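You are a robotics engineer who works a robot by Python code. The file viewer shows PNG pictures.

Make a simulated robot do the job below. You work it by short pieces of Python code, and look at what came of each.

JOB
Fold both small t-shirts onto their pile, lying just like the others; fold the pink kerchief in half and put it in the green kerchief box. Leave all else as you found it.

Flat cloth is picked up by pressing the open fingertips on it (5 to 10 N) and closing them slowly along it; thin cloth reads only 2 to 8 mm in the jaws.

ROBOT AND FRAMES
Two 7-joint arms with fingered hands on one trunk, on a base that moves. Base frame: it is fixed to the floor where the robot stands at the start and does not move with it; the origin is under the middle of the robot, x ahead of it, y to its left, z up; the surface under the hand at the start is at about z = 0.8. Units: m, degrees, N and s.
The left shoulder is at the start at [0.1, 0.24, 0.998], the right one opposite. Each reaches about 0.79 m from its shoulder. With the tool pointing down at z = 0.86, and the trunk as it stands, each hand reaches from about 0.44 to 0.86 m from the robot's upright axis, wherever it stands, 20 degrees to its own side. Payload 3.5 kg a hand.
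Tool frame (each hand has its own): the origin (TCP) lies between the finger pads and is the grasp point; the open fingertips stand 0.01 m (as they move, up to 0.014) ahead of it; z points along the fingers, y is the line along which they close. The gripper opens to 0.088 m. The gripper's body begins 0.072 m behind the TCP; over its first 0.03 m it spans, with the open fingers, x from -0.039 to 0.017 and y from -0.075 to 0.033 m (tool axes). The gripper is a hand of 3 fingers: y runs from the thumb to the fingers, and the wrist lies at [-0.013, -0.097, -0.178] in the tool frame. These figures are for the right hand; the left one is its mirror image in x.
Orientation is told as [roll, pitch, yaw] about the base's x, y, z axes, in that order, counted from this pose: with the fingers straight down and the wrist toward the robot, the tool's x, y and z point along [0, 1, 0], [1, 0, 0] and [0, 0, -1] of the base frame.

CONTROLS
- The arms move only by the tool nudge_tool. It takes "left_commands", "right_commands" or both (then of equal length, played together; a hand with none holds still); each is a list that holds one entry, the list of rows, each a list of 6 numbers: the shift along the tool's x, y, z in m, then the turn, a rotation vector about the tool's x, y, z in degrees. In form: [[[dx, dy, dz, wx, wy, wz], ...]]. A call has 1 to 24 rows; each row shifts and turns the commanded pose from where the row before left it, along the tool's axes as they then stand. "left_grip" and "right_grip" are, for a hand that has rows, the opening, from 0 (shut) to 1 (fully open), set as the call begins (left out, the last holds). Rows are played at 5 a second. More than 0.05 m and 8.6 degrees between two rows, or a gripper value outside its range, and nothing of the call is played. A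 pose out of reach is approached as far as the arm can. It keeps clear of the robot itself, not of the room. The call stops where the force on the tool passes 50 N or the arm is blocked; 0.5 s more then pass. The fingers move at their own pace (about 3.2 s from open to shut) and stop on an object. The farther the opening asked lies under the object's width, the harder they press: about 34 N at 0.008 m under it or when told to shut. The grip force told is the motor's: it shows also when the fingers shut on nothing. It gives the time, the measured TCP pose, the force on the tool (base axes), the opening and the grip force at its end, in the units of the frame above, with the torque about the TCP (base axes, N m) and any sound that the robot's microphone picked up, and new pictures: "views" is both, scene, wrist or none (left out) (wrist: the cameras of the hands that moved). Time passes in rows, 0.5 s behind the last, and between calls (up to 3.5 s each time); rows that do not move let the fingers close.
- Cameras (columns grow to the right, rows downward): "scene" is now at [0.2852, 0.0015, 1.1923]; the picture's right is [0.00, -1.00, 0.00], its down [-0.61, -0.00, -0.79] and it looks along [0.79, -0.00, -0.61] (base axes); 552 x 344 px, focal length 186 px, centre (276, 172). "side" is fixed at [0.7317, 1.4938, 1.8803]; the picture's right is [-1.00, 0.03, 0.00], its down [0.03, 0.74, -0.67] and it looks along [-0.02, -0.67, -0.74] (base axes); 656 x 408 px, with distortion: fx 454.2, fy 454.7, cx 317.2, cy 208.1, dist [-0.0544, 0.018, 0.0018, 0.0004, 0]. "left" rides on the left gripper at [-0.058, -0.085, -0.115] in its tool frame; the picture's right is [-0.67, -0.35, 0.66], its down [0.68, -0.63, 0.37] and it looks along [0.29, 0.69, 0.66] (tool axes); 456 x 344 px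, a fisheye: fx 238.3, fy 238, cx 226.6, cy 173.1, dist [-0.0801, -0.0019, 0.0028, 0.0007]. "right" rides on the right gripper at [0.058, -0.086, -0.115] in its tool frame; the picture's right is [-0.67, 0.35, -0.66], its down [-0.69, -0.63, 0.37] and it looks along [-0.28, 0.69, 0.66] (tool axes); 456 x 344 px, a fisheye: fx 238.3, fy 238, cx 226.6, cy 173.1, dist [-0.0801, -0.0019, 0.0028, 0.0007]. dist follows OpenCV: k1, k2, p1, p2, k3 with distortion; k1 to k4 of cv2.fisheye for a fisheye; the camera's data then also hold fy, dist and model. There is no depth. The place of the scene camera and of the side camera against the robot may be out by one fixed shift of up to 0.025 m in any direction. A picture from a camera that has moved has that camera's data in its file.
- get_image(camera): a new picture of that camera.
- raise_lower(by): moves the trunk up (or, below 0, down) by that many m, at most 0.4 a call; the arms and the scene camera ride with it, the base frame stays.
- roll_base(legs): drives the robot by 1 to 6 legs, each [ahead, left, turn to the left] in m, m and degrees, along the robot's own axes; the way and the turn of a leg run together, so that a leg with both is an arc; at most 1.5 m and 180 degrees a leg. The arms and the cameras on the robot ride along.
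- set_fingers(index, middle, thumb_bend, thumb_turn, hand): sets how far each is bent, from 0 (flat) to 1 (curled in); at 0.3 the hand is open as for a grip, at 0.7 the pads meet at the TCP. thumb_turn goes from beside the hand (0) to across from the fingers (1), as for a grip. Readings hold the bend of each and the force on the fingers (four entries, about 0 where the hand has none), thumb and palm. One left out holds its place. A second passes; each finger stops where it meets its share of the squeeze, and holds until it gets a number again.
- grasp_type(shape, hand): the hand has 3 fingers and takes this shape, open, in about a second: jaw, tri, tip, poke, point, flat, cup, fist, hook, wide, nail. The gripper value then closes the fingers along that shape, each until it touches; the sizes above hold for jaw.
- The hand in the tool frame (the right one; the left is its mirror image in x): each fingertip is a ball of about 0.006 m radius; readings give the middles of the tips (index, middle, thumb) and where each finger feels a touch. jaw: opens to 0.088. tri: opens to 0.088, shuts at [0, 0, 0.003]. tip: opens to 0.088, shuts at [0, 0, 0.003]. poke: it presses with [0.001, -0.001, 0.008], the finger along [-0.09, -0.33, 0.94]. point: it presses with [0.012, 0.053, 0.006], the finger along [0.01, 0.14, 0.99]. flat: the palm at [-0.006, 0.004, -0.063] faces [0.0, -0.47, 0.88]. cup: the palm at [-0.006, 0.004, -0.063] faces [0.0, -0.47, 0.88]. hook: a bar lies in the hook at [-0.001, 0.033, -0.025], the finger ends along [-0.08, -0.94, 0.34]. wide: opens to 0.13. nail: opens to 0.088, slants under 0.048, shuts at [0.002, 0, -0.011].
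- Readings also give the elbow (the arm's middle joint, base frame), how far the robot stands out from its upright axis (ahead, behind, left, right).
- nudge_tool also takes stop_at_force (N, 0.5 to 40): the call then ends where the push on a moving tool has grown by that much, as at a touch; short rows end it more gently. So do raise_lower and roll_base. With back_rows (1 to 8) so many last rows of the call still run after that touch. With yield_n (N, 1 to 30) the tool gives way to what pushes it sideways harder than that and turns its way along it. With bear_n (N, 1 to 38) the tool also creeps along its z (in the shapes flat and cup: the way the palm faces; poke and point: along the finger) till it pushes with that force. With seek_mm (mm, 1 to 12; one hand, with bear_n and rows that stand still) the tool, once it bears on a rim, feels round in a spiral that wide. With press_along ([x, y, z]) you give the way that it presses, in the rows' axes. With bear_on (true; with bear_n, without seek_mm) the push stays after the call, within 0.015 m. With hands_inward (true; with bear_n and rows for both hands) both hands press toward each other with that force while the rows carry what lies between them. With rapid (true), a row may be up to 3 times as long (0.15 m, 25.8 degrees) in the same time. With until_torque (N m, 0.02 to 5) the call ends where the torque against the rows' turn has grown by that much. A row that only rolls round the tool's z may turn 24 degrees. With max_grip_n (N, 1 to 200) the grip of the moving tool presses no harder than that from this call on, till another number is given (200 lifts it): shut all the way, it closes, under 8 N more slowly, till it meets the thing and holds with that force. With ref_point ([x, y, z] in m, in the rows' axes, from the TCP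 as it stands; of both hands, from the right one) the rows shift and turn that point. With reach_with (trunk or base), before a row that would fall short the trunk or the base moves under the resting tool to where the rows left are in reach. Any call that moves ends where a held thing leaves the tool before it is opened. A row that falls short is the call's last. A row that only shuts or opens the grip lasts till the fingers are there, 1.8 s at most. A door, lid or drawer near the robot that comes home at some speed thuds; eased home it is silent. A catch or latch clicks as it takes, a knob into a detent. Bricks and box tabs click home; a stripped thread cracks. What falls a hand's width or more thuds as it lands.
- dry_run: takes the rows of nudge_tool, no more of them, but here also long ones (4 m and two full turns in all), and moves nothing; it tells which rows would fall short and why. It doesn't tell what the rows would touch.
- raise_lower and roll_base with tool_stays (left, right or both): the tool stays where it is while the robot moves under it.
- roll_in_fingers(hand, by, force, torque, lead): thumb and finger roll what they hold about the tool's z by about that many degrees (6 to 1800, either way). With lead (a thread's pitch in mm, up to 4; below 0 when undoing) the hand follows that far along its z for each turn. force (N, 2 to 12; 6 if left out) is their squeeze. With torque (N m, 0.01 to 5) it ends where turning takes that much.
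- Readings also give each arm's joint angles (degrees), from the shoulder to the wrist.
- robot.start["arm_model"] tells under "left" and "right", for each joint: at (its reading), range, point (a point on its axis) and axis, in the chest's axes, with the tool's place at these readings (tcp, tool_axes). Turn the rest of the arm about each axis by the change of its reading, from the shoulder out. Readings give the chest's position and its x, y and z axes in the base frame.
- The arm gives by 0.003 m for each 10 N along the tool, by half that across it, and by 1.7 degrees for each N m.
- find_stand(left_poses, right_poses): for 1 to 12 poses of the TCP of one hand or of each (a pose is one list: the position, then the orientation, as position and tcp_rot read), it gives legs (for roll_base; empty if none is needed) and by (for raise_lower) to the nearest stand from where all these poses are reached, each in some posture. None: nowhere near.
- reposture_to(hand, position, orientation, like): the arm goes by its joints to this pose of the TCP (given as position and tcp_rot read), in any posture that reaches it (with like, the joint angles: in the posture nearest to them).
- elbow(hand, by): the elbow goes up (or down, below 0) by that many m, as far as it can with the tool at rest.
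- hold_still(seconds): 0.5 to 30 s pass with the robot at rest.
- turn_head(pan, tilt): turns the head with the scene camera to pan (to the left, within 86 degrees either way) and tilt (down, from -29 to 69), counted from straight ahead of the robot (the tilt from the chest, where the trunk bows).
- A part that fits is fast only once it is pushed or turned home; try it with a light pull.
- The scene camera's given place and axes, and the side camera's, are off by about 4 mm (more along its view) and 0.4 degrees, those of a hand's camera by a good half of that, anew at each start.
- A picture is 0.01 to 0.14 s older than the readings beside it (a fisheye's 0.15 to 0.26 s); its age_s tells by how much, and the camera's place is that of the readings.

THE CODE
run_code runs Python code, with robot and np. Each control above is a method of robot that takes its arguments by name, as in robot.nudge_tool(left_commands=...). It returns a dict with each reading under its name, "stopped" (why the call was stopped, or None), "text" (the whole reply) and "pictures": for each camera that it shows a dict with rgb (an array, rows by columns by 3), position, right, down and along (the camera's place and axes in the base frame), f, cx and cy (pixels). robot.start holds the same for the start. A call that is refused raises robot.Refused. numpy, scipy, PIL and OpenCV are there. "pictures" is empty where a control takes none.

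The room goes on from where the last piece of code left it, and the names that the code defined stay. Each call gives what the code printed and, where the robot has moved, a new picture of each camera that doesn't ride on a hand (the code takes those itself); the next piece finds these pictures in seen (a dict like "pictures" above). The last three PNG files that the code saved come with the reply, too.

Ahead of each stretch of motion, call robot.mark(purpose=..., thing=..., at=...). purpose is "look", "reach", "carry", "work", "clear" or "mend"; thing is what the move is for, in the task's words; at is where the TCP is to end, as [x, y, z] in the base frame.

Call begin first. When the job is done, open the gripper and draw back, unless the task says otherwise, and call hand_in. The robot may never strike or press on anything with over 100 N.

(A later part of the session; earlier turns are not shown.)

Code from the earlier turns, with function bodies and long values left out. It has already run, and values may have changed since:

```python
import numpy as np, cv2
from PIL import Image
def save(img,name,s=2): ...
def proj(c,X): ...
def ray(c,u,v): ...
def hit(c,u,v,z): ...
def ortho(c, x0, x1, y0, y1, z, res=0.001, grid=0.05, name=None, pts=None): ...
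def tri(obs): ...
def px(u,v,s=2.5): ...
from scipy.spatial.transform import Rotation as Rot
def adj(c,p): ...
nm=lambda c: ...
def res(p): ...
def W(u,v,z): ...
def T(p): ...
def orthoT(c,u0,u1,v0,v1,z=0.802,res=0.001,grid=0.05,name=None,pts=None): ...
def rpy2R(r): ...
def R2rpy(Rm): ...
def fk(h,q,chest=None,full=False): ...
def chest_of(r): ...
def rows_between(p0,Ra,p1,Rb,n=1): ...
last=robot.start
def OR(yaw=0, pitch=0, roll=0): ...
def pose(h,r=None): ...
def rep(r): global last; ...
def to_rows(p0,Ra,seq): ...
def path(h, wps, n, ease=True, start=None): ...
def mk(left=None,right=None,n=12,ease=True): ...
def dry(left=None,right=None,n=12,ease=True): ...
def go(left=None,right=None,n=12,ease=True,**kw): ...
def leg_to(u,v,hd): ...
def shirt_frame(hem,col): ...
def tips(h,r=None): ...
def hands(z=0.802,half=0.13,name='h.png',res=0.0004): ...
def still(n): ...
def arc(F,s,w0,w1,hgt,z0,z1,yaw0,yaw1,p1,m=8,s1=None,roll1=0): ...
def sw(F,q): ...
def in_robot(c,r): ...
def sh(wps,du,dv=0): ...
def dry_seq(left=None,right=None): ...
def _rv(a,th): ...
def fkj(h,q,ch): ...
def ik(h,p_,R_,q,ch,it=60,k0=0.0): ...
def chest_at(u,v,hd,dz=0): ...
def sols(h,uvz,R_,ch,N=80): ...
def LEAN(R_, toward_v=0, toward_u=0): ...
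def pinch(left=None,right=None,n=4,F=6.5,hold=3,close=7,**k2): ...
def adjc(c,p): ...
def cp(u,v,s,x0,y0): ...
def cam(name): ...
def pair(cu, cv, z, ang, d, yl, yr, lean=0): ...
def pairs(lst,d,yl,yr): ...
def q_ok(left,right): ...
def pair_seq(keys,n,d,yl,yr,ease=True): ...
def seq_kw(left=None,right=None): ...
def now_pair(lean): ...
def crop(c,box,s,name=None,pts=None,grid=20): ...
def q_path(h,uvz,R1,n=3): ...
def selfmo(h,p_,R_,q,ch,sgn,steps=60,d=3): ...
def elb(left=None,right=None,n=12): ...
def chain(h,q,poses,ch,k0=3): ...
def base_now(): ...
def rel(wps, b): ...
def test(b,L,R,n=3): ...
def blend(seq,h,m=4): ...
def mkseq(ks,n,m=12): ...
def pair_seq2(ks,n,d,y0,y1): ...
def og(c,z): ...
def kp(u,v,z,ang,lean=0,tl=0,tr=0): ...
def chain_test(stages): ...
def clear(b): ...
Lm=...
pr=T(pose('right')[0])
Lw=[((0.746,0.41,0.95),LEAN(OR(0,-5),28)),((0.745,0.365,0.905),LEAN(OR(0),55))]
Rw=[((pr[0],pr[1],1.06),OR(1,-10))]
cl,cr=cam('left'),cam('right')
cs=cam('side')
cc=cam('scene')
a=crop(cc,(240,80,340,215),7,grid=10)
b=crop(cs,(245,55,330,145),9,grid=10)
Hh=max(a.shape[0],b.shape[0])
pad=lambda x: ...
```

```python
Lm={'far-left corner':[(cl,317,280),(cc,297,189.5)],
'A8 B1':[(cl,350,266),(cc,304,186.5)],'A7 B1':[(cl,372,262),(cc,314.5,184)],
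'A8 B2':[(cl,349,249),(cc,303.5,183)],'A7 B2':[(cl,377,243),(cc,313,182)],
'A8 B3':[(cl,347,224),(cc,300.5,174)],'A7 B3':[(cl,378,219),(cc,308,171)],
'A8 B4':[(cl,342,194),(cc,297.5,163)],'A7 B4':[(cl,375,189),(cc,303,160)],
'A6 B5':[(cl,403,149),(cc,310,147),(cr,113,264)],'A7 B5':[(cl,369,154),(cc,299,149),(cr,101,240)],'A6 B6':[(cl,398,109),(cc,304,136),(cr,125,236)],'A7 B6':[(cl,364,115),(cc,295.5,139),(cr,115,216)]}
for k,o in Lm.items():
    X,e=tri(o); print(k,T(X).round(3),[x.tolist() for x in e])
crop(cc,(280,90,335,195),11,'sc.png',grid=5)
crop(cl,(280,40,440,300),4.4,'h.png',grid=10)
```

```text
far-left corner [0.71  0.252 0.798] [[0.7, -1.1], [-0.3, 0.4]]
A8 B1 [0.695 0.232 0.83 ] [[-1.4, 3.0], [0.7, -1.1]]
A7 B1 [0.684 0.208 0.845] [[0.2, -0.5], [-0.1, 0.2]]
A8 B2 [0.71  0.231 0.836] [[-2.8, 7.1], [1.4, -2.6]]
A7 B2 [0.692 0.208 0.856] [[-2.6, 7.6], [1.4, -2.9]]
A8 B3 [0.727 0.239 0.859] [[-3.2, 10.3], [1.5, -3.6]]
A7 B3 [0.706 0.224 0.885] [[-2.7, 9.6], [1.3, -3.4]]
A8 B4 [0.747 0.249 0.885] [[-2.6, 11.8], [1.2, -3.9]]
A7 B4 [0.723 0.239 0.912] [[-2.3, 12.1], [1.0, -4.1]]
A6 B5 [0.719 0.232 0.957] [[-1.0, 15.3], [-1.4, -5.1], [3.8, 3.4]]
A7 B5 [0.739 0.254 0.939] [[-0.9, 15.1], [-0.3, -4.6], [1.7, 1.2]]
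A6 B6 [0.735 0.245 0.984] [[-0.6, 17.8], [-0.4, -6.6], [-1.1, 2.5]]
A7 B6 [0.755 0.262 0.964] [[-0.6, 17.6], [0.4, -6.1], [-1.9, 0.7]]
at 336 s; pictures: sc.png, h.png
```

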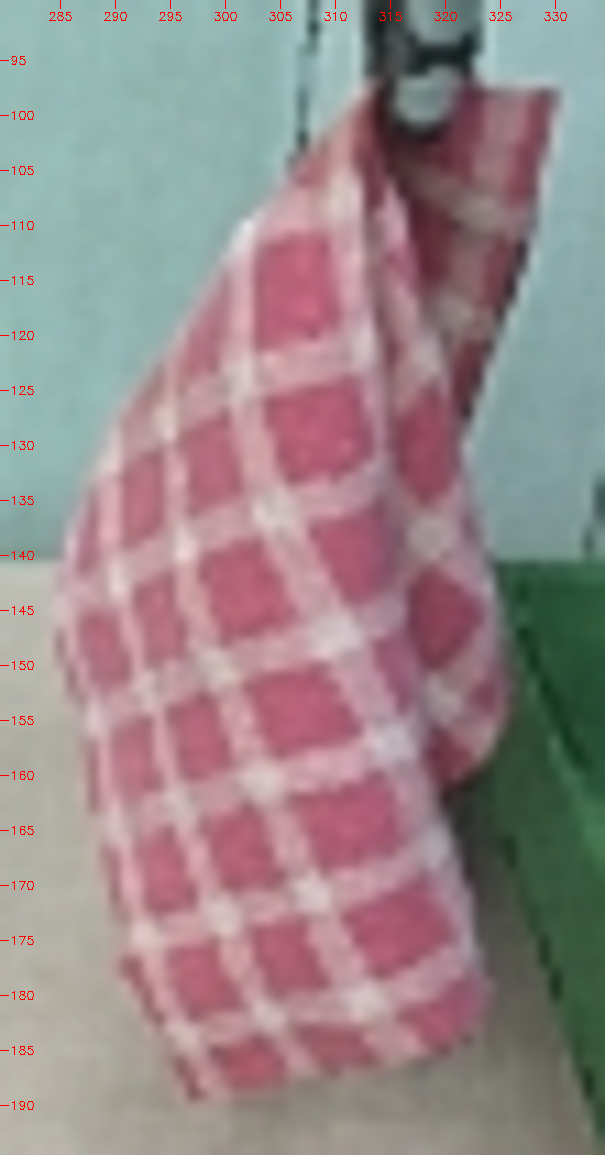

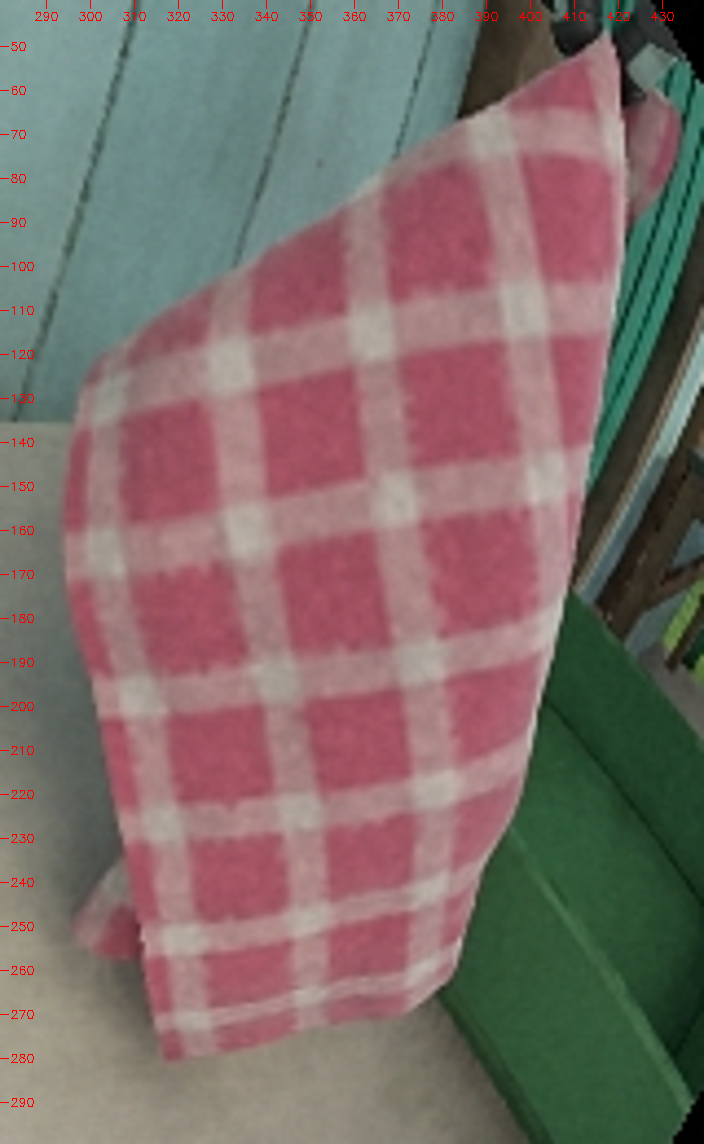

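```python
Lm={'corner':[(cl,317,280),(cc,297,189.5)],
'A9 B1':[(cl,322,271),(cc,296,183.5)],'A8 B1':[(cl,350,266),(cc,304,182.5)],'A7 B1':[(cl,376,261),(cc,312.5,181)],
'A8 B2':[(cl,349,249),(cc,300,173)],'A7 B2':[(cl,377,243),(cc,308,171)],
'A8 B3':[(cl,347,224),(cc,296,163)],'A7 B3':[(cl,378,219),(cc,303.5,160.5)],
'A8 B4':[(cl,342,194),(cc,293,152)],'A7 B4':[(cl,375,189),(cc,299,150)],
'A6 B5':[(cl,403,149),(cc,304.5,136),(cr,125,236)],'A6 B6':[(cl,398,109),(cc,301.5,123.5)],'A6 B7':[(cl,391,69),(cc,301.5,110)],'A5 B7':[(cl,418,72),(cc,311,107),(cr,168,236)],
'A5 B6':[(cc,312.5,121),(cr,153,260)],'A6 B4':[(cc,310,147),(cr,113,264)],'A6 B3':[(cc,315,157),(cr,115,289)],'A6 B2':[(cc,319,167),(cr,117,302)],'A6 B1':[(cc,322,177),(cr,116,310)]}
for k,o in Lm.items():
    X,e=tri(o); print(k,T(X).round(3),[x.tolist() for x in e])
o_=T(cl['position']); d=T(ray(cl,297,250)); print([(o_+d*(z-o_[2])/d[2]).round(3).tolist() for z in(0.80,0.82,0.84)])
```

```text
corner [0.71  0.252 0.798] [[0.7, -1.1], [-0.3, 0.4]]
A9 B1 [0.712 0.256 0.82 ] [[0.8, -1.4], [-0.3, 0.5]]
A8 B1 [0.697 0.236 0.838] [[0.4, -0.9], [-0.2, 0.3]]
A7 B1 [0.681 0.216 0.857] [[0.6, -1.3], [-0.3, 0.5]]
A8 B2 [0.709 0.248 0.862] [[0.6, -1.4], [-0.3, 0.4]]
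A7 B2 [0.694 0.229 0.882] [[0.6, -1.5], [-0.3, 0.5]]
A8 B3 [0.724 0.259 0.887] [[0.2, -0.5], [-0.1, 0.1]]
A7 B3 [0.707 0.242 0.907] [[0.4, -1.2], [-0.2, 0.4]]
A8 B4 [0.743 0.268 0.911] [[0.4, -1.3], [-0.1, 0.4]]
A7 B4 [0.723 0.254 0.93 ] [[0.1, -0.4], [-0.0, 0.1]]
A6 B5 [0.731 0.242 0.972] [[-6.8, -7.3], [0.1, -1.6], [-5.4, 11.3]]
A6 B6 [0.738 0.252 0.998] [[0.0, -0.1], [0.0, 0.0]]
A6 B7 [0.757 0.252 1.025] [[0.0, 0.1], [-0.0, -0.0]]
A5 B7 [0.736 0.233 1.037] [[3.1, 2.0], [0.1, 1.0], [2.2, -6.7]]
A5 B6 [0.722 0.226 1.012] [[0.9, -0.2], [-2.4, -1.6]]
A6 B4 [0.726 0.229 0.938] [[-1.4, 0.1], [2.9, 2.6]]
A6 B3 [0.711 0.212 0.917] [[-0.3, 0.0], [0.5, 0.4]]
A6 B2 [0.705 0.197 0.889] [[0.3, -0.1], [-0.6, -0.4]]
A6 B1 [0.701 0.185 0.857] [[0.5, -0.1], [-0.9, -0.6]]
[[0.756, 0.257, 0.8], [0.747, 0.273, 0.82], [0.738, 0.289, 0.84]]
at 336 s; pictures: none, as the robot has not moved
```

```python
pr=T(pose('right')[0])
for v_ in(0.217,0.15,0.08):
    for u_ in(0.75,0.68):
        for ln in(65,50):
            for yw,pt in((0,-10),(-20,0),(15,-10)):
                R_=Rot.from_euler('z',yw,degrees=True).as_matrix()@LEAN(OR(0,pt),ln)
                ok,t=q_ok(None,q_path('right',(u_,v_,1.15),R_,4)); print(v_,u_,ln,yw,ok,'' if ok else t[28:110])
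```

```text
0.217 0.75 65 0 False  row 3, 4 (row 3: joint 7 at its end (1 is at the shoulder); short by 0.023 m and 
0.217 0.75 65 -20 False  row 2, 3, 4 (row 2: joint 7 at its end (1 is at the shoulder); short by 0.017 m a
0.217 0.75 65 15 False  row 3, 4 (row 3: joint 3, 7 at its end (1 is at the shoulder); short by 0.006 m a
0.217 0.75 50 0 False  row 3, 4 (row 3: joint 7 at its end (1 is at the shoulder); short by 0.014 m and 
0.217 0.75 50 -20 False  row 2, 3, 4 (row 2: joint 7 at its end (1 is at the shoulder); short by 0.013 m a
0.217 0.75 50 15 False  row 3, 4 (row 3: joint 7 at its end (1 is at the shoulder); short by 0.008 m and 
0.217 0.68 65 0 False  row 4 (row 4: joint 3, 7 at its end (1 is at the shoulder); short by 0.024 m and 
0.217 0.68 65 -20 False  row 2, 3, 4 (row 2: joint 7 at its end (1 is at the shoulder); short by 0.009 m a
0.217 0.68 65 15 True 
0.217 0.68 50 0 False  row 4 (row 4: joint 1, 3, 7 at its end (1 is at the shoulder); short by 0.009 m a
0.217 0.68 50 -20 False  row 3, 4 (row 3: joint 7 at its end (1 is at the shoulder); short by 0.028 m and 
0.217 0.68 50 15 True 
0.15 0.75 65 0 False  row 3, 4 (row 3: joint 7 at its end (1 is at the shoulder); short by 0.018 m and 
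0.15 0.75 65 -20 False  row 2, 3, 4 (row 2: joint 7 at its end (1 is at the shoulder); short by 0.019 m a
0.15 0.75 65 15 False  row 4 (row 4: joint 3, 7 at its end (1 is at the shoulder); short by 0.019 m and 
0.15 0.75 50 0 False  row 3, 4 (row 3: joint 7 at its end (1 is at the shoulder); short by 0.013 m and 
0.15 0.75 50 -20 False  row 2, 3, 4 (row 2: joint 7 at its end (1 is at the shoulder); short by 0.013 m a
0.15 0.75 50 15 False  row 3, 4 (row 3: joint 7 at its end (1 is at the shoulder); short by 0.01 m and 4
0.15 0.68 65 0 False  row 4 (row 4: joint 1, 3, 7 at its end (1 is at the shoulder); short by 0.005 m a
0.15 0.68 65 -20 False  row 2, 3, 4 (row 2: joint 7 at its end (1 is at the shoulder); short by 0.008 m a
0.15 0.68 65 15 True 
0.15 0.68 50 0 True 
0.15 0.68 50 -20 False  row 3, 4 (row 3: joint 7 at its end (1 is at the shoulder); short by 0.027 m and 
0.15 0.68 50 15 True 
0.08 0.75 65 0 False  row 3, 4 (row 3: joint 3, 7 at its end (1 is at the shoulder); short by 0.021 m a
0.08 0.75 65 -20 False  row 2, 3, 4 (row 2: joint 7 at its end (1 is at the shoulder); short by 0.027 m a
0.08 0.75 65 15 False  row 4 (row 4: joint 3, 7 at its end (1 is at the shoulder); short by 0.008 m and 
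0.08 0.75 50 0 False  row 3, 4 (row 3: joint 3, 7 at its end (1 is at the shoulder); short by 0.011 m a
0.08 0.75 50 -20 False  row 2, 3, 4 (row 2: joint 7 at its end (1 is at the shoulder); short by 0.015 m a
0.08 0.75 50 15 False  row 3, 4 (row 3: joint 7 at its end (1 is at the shoulder); short by 0.019 m and 
0.08 0.68 65 0 True 
0.08 0.68 65 -20 False  row 2, 3, 4 (row 2: joint 7 at its end (1 is at the shoulder); short by 0.005 m a
0.08 0.68 65 15 False  row 4 (row 4: joint 1, 7 at its end (1 is at the shoulder); short by 0.008 m and 
0.08 0.68 50 0 True 
0.08 0.68 50 -20 False  row 3, 4 (row 3: joint 7 at its end (1 is at the shoulder); short by 0.034 m and 
0.08 0.68 50 15 False  row 4 (row 4: joint 1, 7 at its end (1 is at the shoulder); short by 0.012 m and
at 337 s; pictures: scene, side
```

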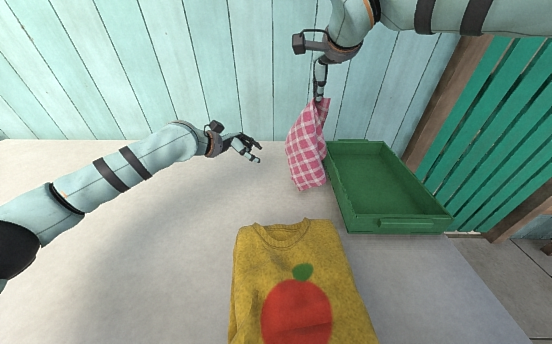

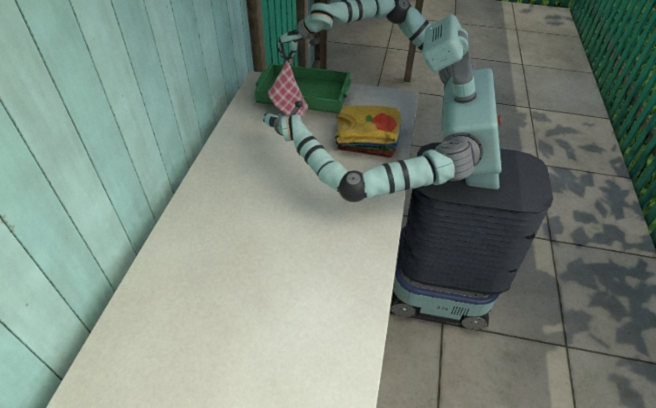

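```python
import inspect
print(pose('left'),pose('right'))
cs=cam('scene'); cd=cam('side')
from PIL import Image
Image.fromarray(cs['rgb']).resize((1104,688),Image.LANCZOS).save('a.png')
Image.fromarray(cd['rgb']).resize((1312,816),Image.LANCZOS).save('b.png')
```

```text
(array([0.8147, 0.1603, 0.905 ]), array([[ 1.48452506e-01,  9.65925826e-01, -2.12012150e-01],
       [ 5.54032293e-01, -2.58819045e-01, -7.91240115e-01],
       [-8.19152044e-01,  1.38777878e-17, -5.73576436e-01]])) (array([0.7817, 0.0156, 1.0607]), array([[ 0.2408208 ,  0.95567346,  0.16939178],
       [ 0.97056351, -0.23650527, -0.04551618],
       [-0.00343656,  0.17536673, -0.98449718]]))
at 337 s; pictures: a.png, b.png
```

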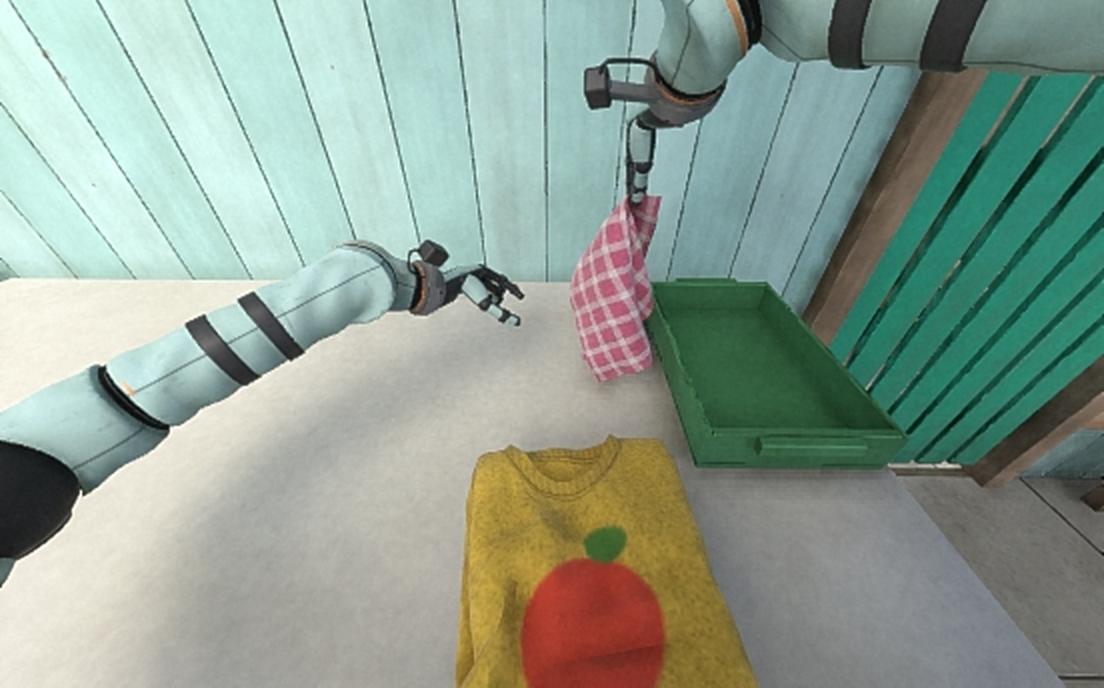

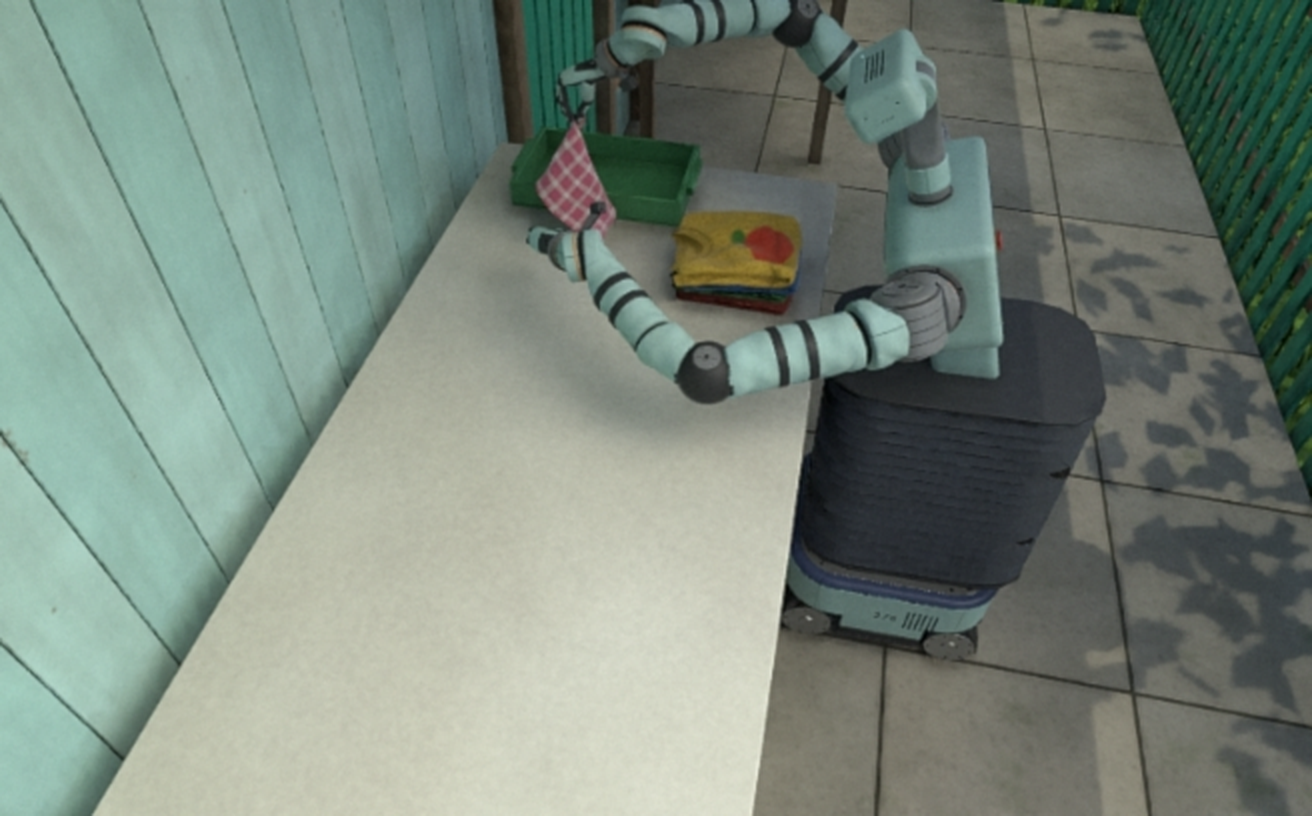

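```python
cl,cr=cam('left'),cam('right')
Image.fromarray(cl['rgb']).resize((1140,860),Image.LANCZOS).save('a.png')
Image.fromarray(cr['rgb']).resize((1140,860),Image.LANCZOS).save('b.png')
crop(cs,(250,80,360,200),8,'c.png')
print(T(tips('right')),T(tips('left')))
```

```text
[[0.75185325 0.22089192 1.05739329]
 [0.75264642 0.2100052  1.05753597]
 [0.74180023 0.21609807 1.05560282]] [[0.77705108 0.36147907 0.90265641]
 [0.74205108 0.40210213 0.92170102]
 [0.71325108 0.36368271 0.90334487]]
at 337 s; pictures: a.png, b.png, c.png
```

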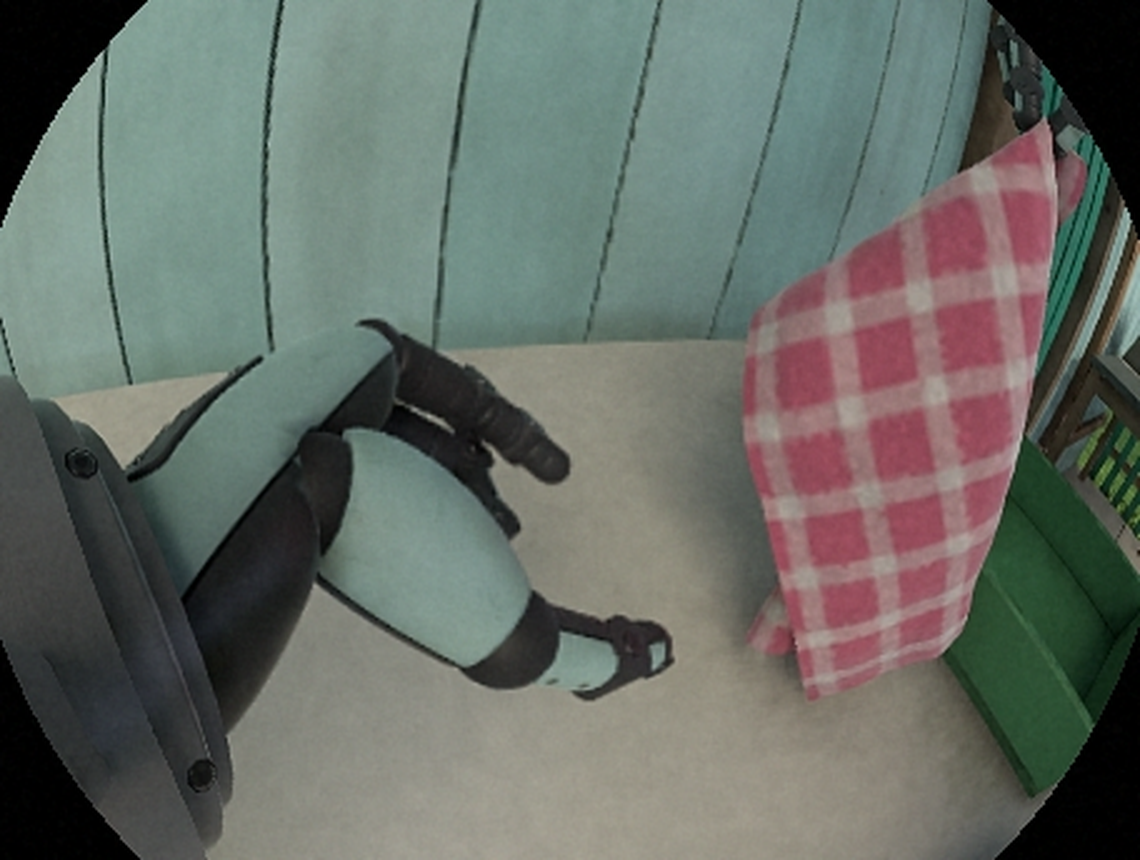

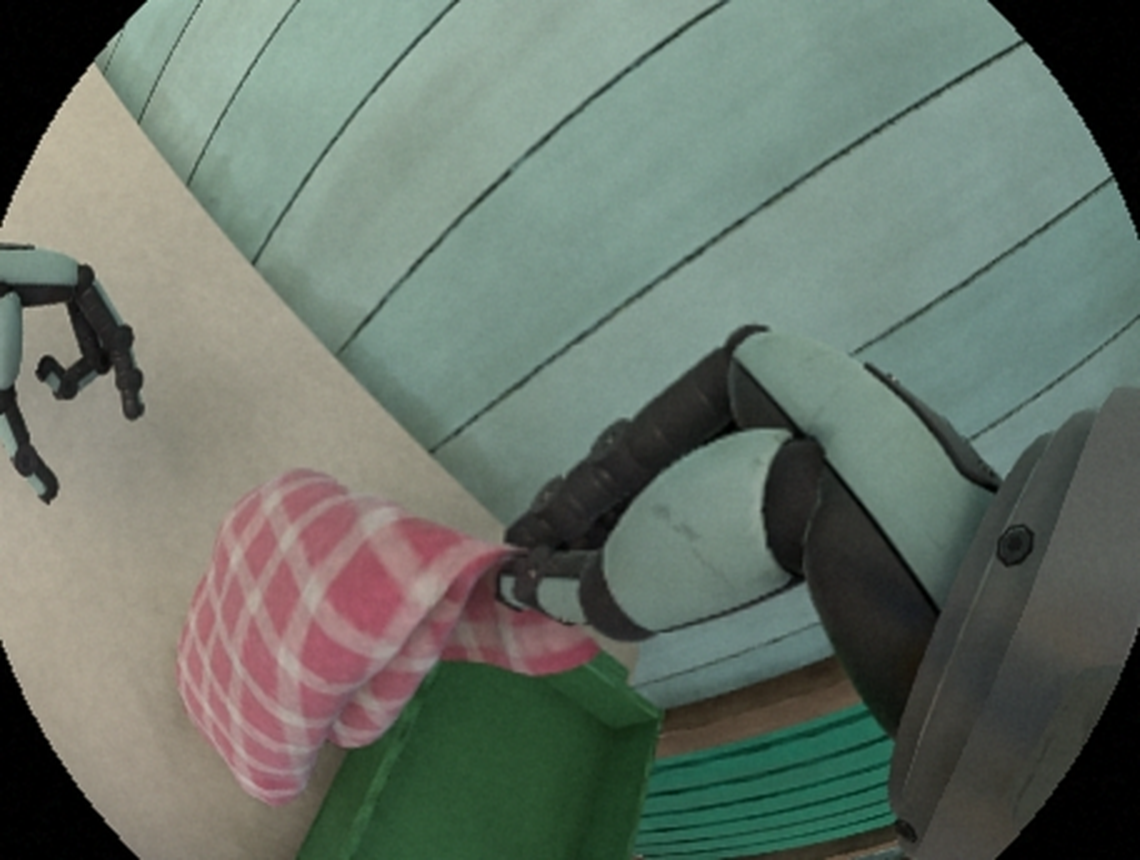

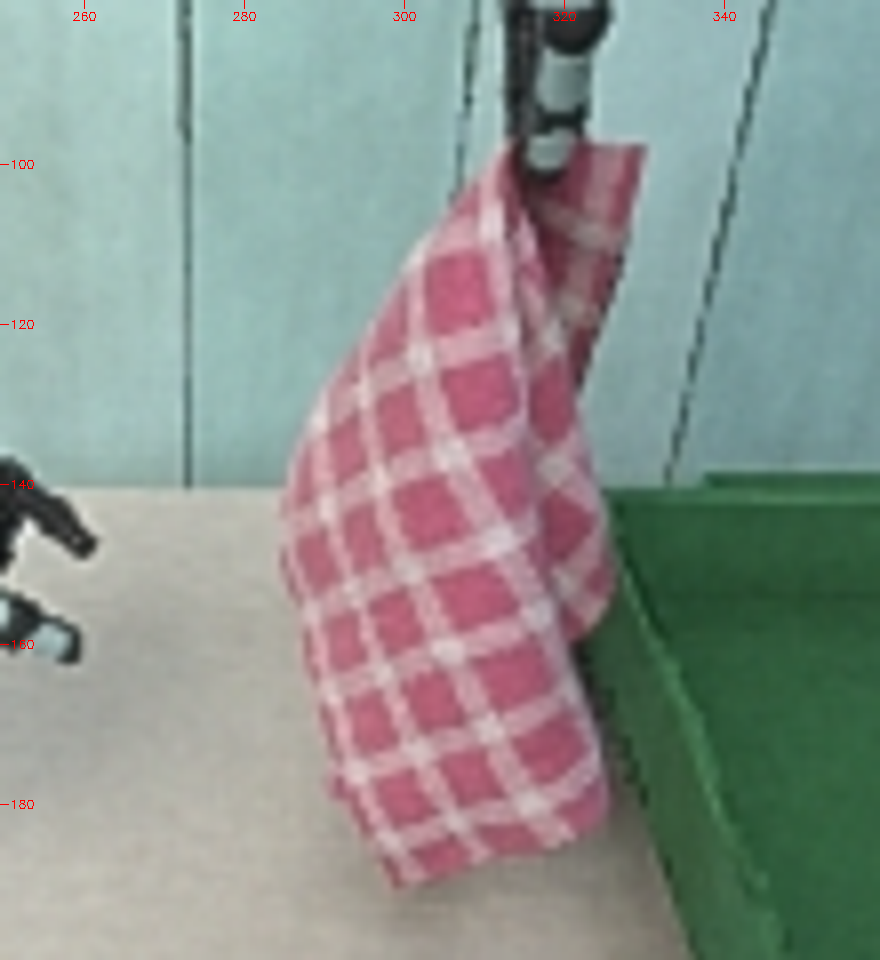

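```python
Rr=LEAN(OR(0,-10),52)
wr=[((0.72,0.20,1.125),LEAN(OR(0,-10),22)),((0.68,0.14,1.16),Rr)]
ok=dry(None,wr,14); elb(None,wr,14)
if ok:
    robot.mark(purpose='mend',thing='pink kerchief',at=[float(x) for x in W(0.68,0.14,1.16)])
    go(None,wr,14)
    cs=cam('scene'); cd=cam('side'); cl,cr=cam('left'),cam('right')
    Image.fromarray(cl['rgb']).resize((1140,860),Image.LANCZOS).save('a.png')
    Image.fromarray(cr['rgb']).resize((1140,860),Image.LANCZOS).save('b.png')
    crop(cs,(250,30,400,200),6,'c.png')
```

```text
right hand would fall short: row 14 (row 14: joint 1, 7 at its end (1 is at the shoulder); short by 0.006 m and 2.0 degrees; another posture of the arm reaches the last pose; with reach_with the robot looks for a place from which the rows are in reach)
right elbow z min 1.198 end 1.273 err 0.0830 [ 169.   30. -146.   75.  -95.   71. -170.]
at 337 s; pictures: scene, side
```

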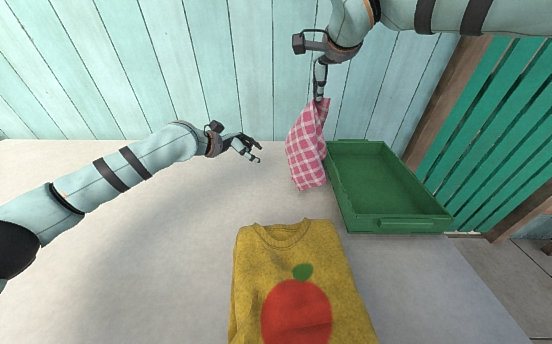

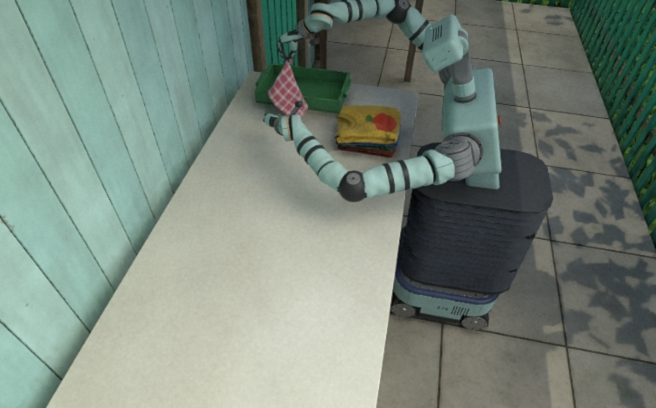

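```python
def Rz_(a): return Rot.from_euler('z',a,degrees=True).as_matrix()
for (u,v,z,yaw,ln) in [(0.68,0.15,1.15,0,50),(0.68,0.15,1.15,10,55),(0.68,0.15,1.15,15,55),(0.66,0.14,1.15,5,52),(0.68,0.12,1.15,5,55),(0.68,0.17,1.14,15,55),(0.68,0.17,1.14,10,50)]:
    Rr=Rz_(yaw)@LEAN(OR(0,-10),ln)
    wr=[(((0.751+u)/2+0.005,(0.217+v)/2+0.01,z-0.035),Rz_(yaw/2)@LEAN(OR(0,-10),ln*0.45)),((u,v,z),Rr)]
    t=robot.dry_run(**mk(None,wr,14))['text']; print((u,v,z,yaw,ln),t[:150].replace('\n',' '))
```

```text
(0.68, 0.15, 1.15, 0, 50) every row is in reach right fingertips at the last pose, as now bent (base frame): [[0.695, -0.031, 1.144], [0.694, -0.039, 1.153], [0.684, -0.033, 1.
(0.68, 0.15, 1.15, 10, 55) every row is in reach right fingertips at the last pose, as now bent (base frame): [[0.695, -0.031, 1.144], [0.695, -0.038, 1.154], [0.685, -0.035, 1.
(0.68, 0.15, 1.15, 15, 55) every row is in reach right fingertips at the last pose, as now bent (base frame): [[0.695, -0.031, 1.144], [0.696, -0.038, 1.154], [0.685, -0.036, 1.
(0.66, 0.14, 1.15, 5, 52) every row is in reach right fingertips at the last pose, as now bent (base frame): [[0.673, -0.036, 1.144], [0.673, -0.043, 1.154], [0.663, -0.038, 1.
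(0.68, 0.12, 1.15, 5, 55) every row is in reach right fingertips at the last pose, as now bent (base frame): [[0.687, -0.06, 1.144], [0.687, -0.067, 1.154], [0.677, -0.063, 1.1
(0.68, 0.17, 1.14, 15, 55) every row is in reach right fingertips at the last pose, as now bent (base frame): [[0.701, -0.012, 1.134], [0.701, -0.019, 1.144], [0.691, -0.016, 1.
(0.68, 0.17, 1.14, 10, 50) every row is in reach right fingertips at the last pose, as now bent (base frame): [[0.701, -0.012, 1.134], [0.701, -0.019, 1.144], [0.69, -0.015, 1.1
at 337 s; pictures: scene, side
```

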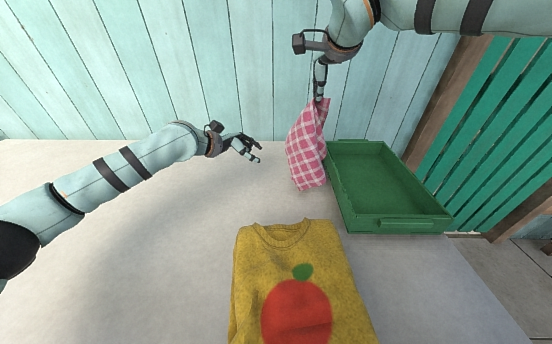

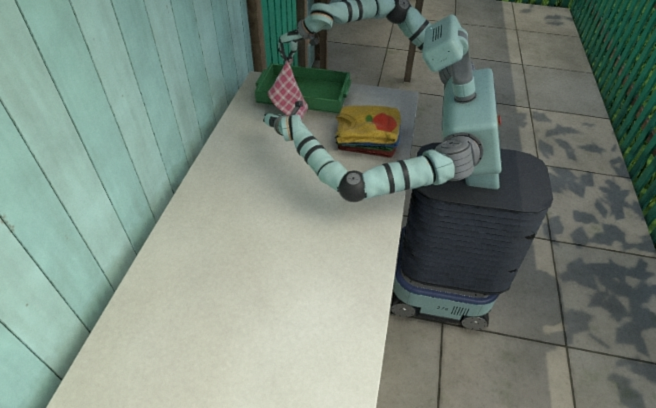

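```python
u,v,z,yaw,ln=(0.68,0.15,1.15,10,55)
Rr=Rz_(yaw)@LEAN(OR(0,-10),ln)
wr=[(((0.751+u)/2+0.005,(0.217+v)/2+0.01,z-0.035),Rz_(yaw/2)@LEAN(OR(0,-10),ln*0.45)),((u,v,z),Rr)]
robot.mark(purpose='mend',thing='pink kerchief',at=[float(x) for x in W(u,v,z)])
go(None,wr,14)
cs=cam('scene'); cd=cam('side'); cl,cr=cam('left'),cam('right')
Image.fromarray(cl['rgb']).resize((1140,860),Image.LANCZOS).save('a.png')
Image.fromarray(cr['rgb']).resize((1140,860),Image.LANCZOS).save('b.png')
crop(cs,(250,20,400,190),6,'c.png')
```

```text
t 339.8 stopped: None
  left uvz [0.7453 0.3661 0.9048] rpy [-55.1   0.    0.1] F [-0.3, -1.0, 1.4] w 0.052 gf 0.1 ff [0.1, 0.0, 0.0, 0.1, 0.1, 0.0] q [88.1, 47.9, -52.0, 75.4, 95.4, -42.7, 70.3] elb [0.42 0.69 0.96]
  right uvz [0.6794 0.1498 1.1493] rpy [-55.2  -5.9  17.9] F [0.9, 2.4, 2.1] w 0.0 gf 8.9 ff [0.0, 0.2, 0.0, 0.1, 0.0, 0.0] q [170.1, 42.7, -136.4, 84.3, -116.0, 77.2, -172.5] elb [0.3  0.07 1.28]
  base uv [0.0154 0.3246] head 0.0 chest [0.089 0.326 1.005] [-0.096, 0.358]
  > right joints allow a turn about the tool's z of: [110.0, 0.0]
  > stops so far: 2
at 341 s; pictures: scene, side, a.png, b.png, c.png
```

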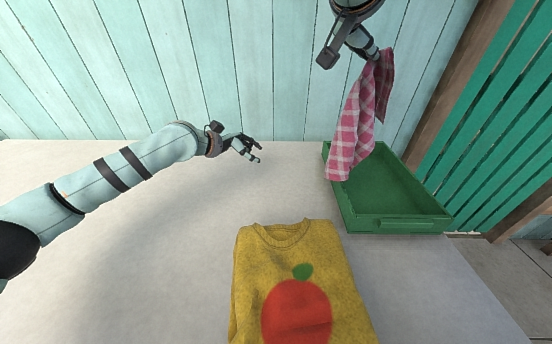

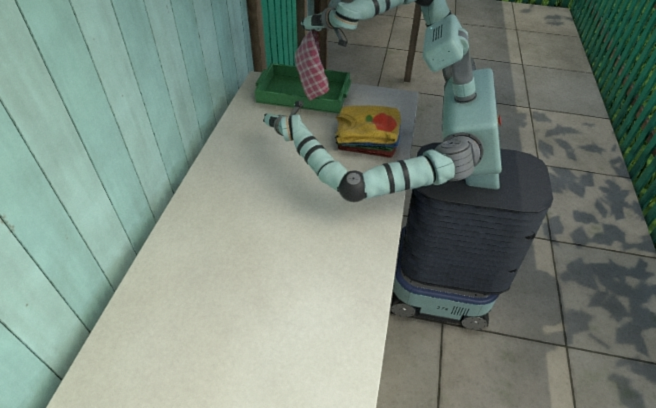

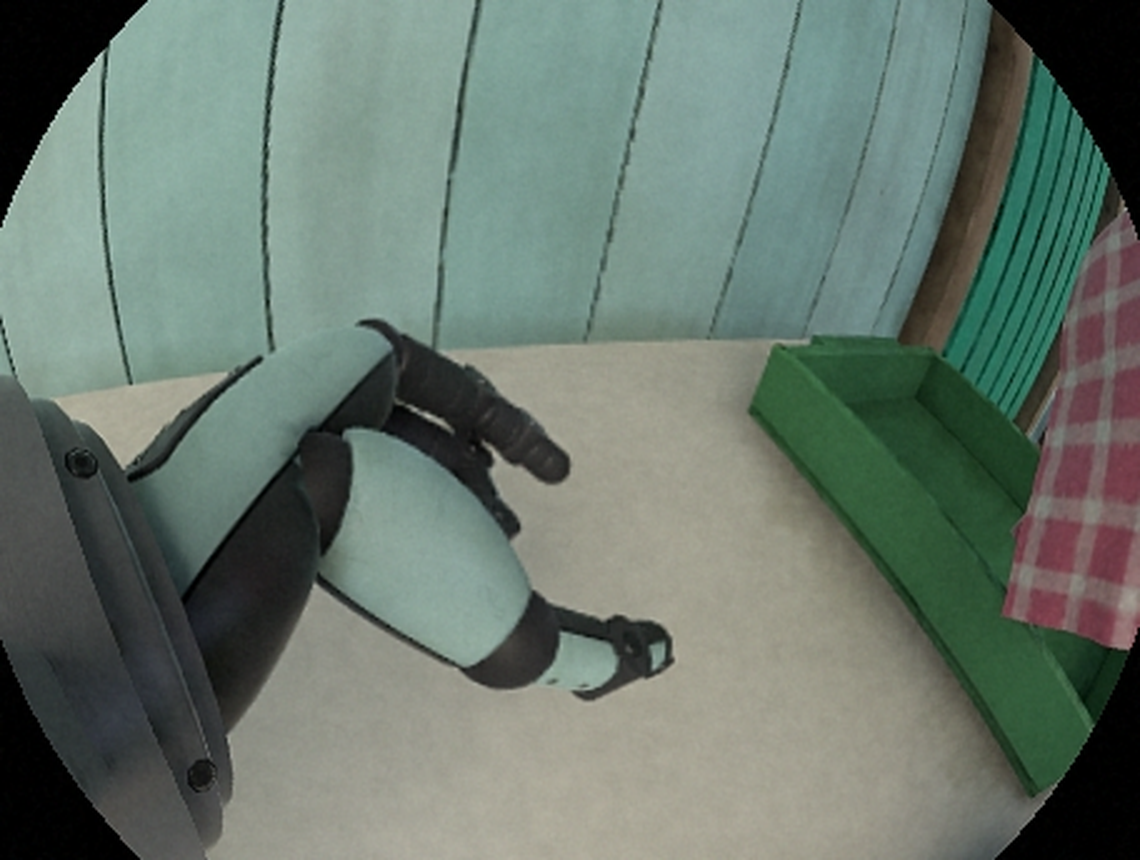

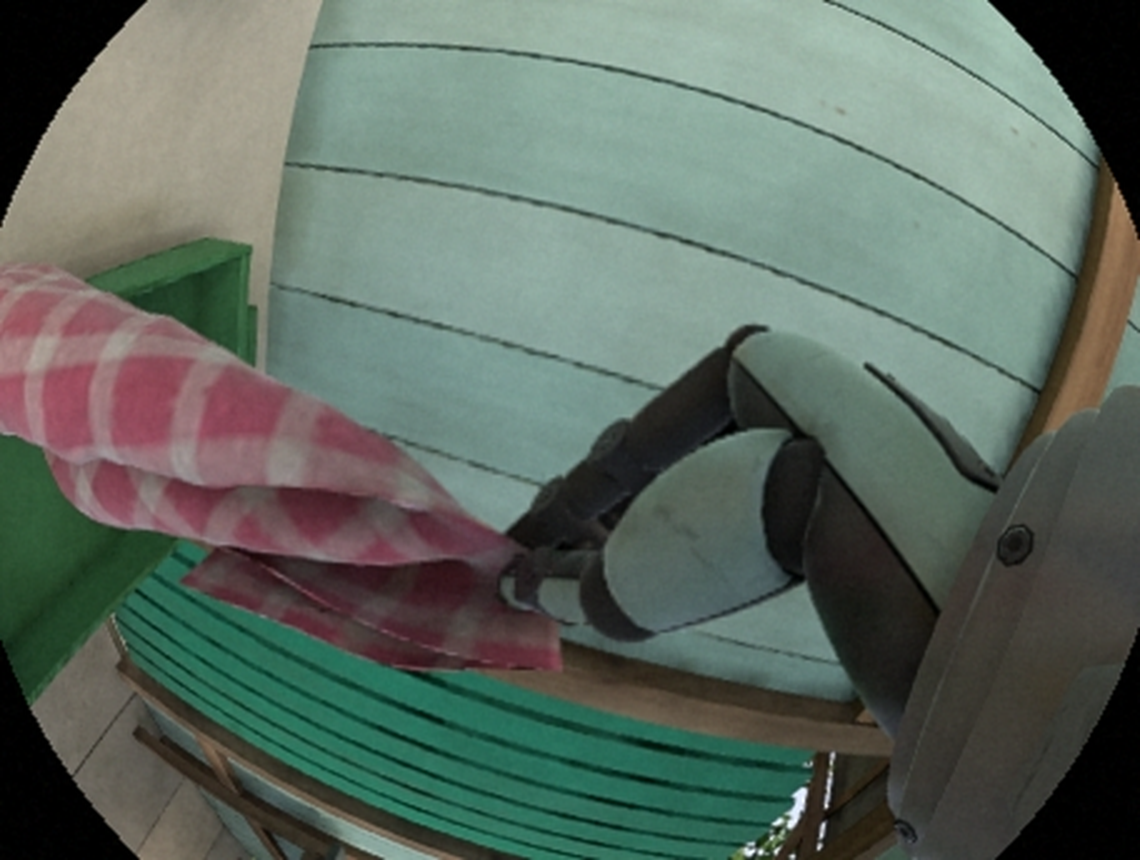

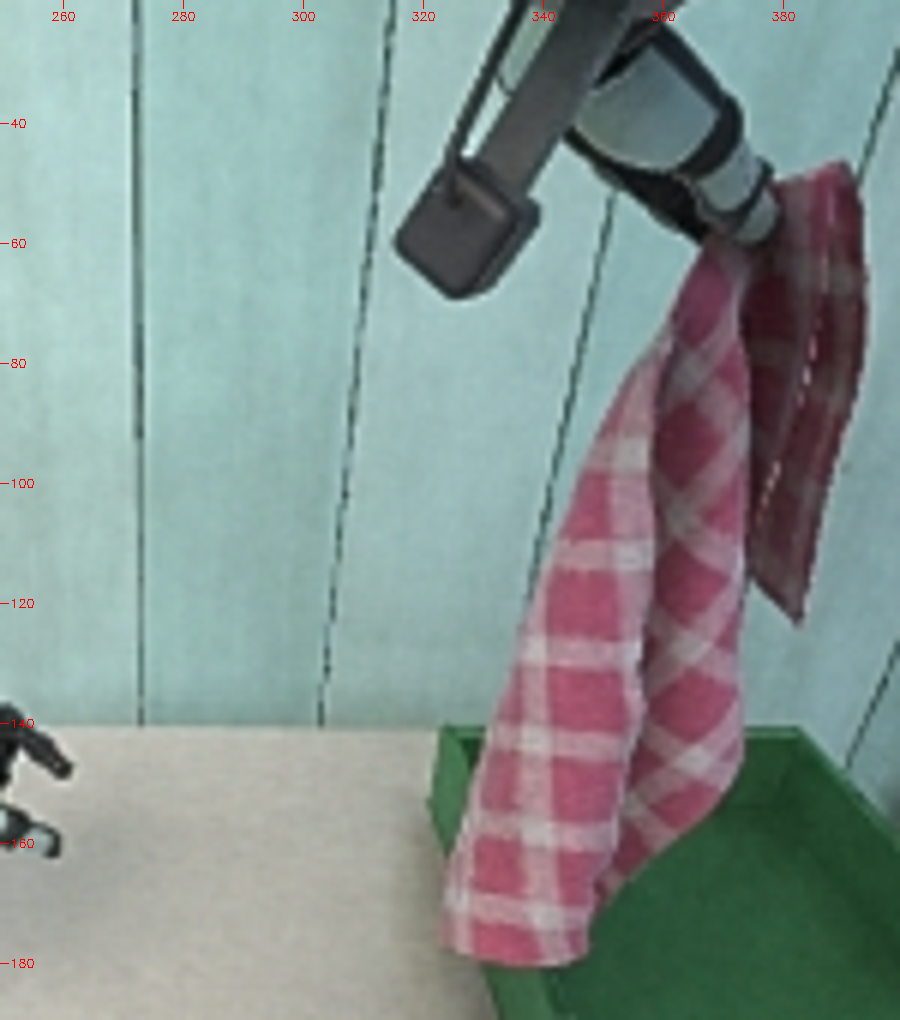

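```python
cs=cam('scene'); cd=cam('side'); cl,cr=cam('left'),cam('right')
crop(cd,(275,10,365,120),9,'a.png',grid=10)
crop(cl,(370,60,456,290),4.5,'b.png')
crop(cr,(0,80,250,290),4.5,'c.png')
for n,c in(('scene',cs),('side',cd),('left',cl),('right',cr)): print(n,T(c['position']).round(3))
```

```text
scene [0.3   0.309 1.191]
side [0.314 1.627 1.888]
left [0.66  0.427 1.018]
right [0.558 0.245 1.158]
at 341 s; pictures: a.png, b.png, c.png
```

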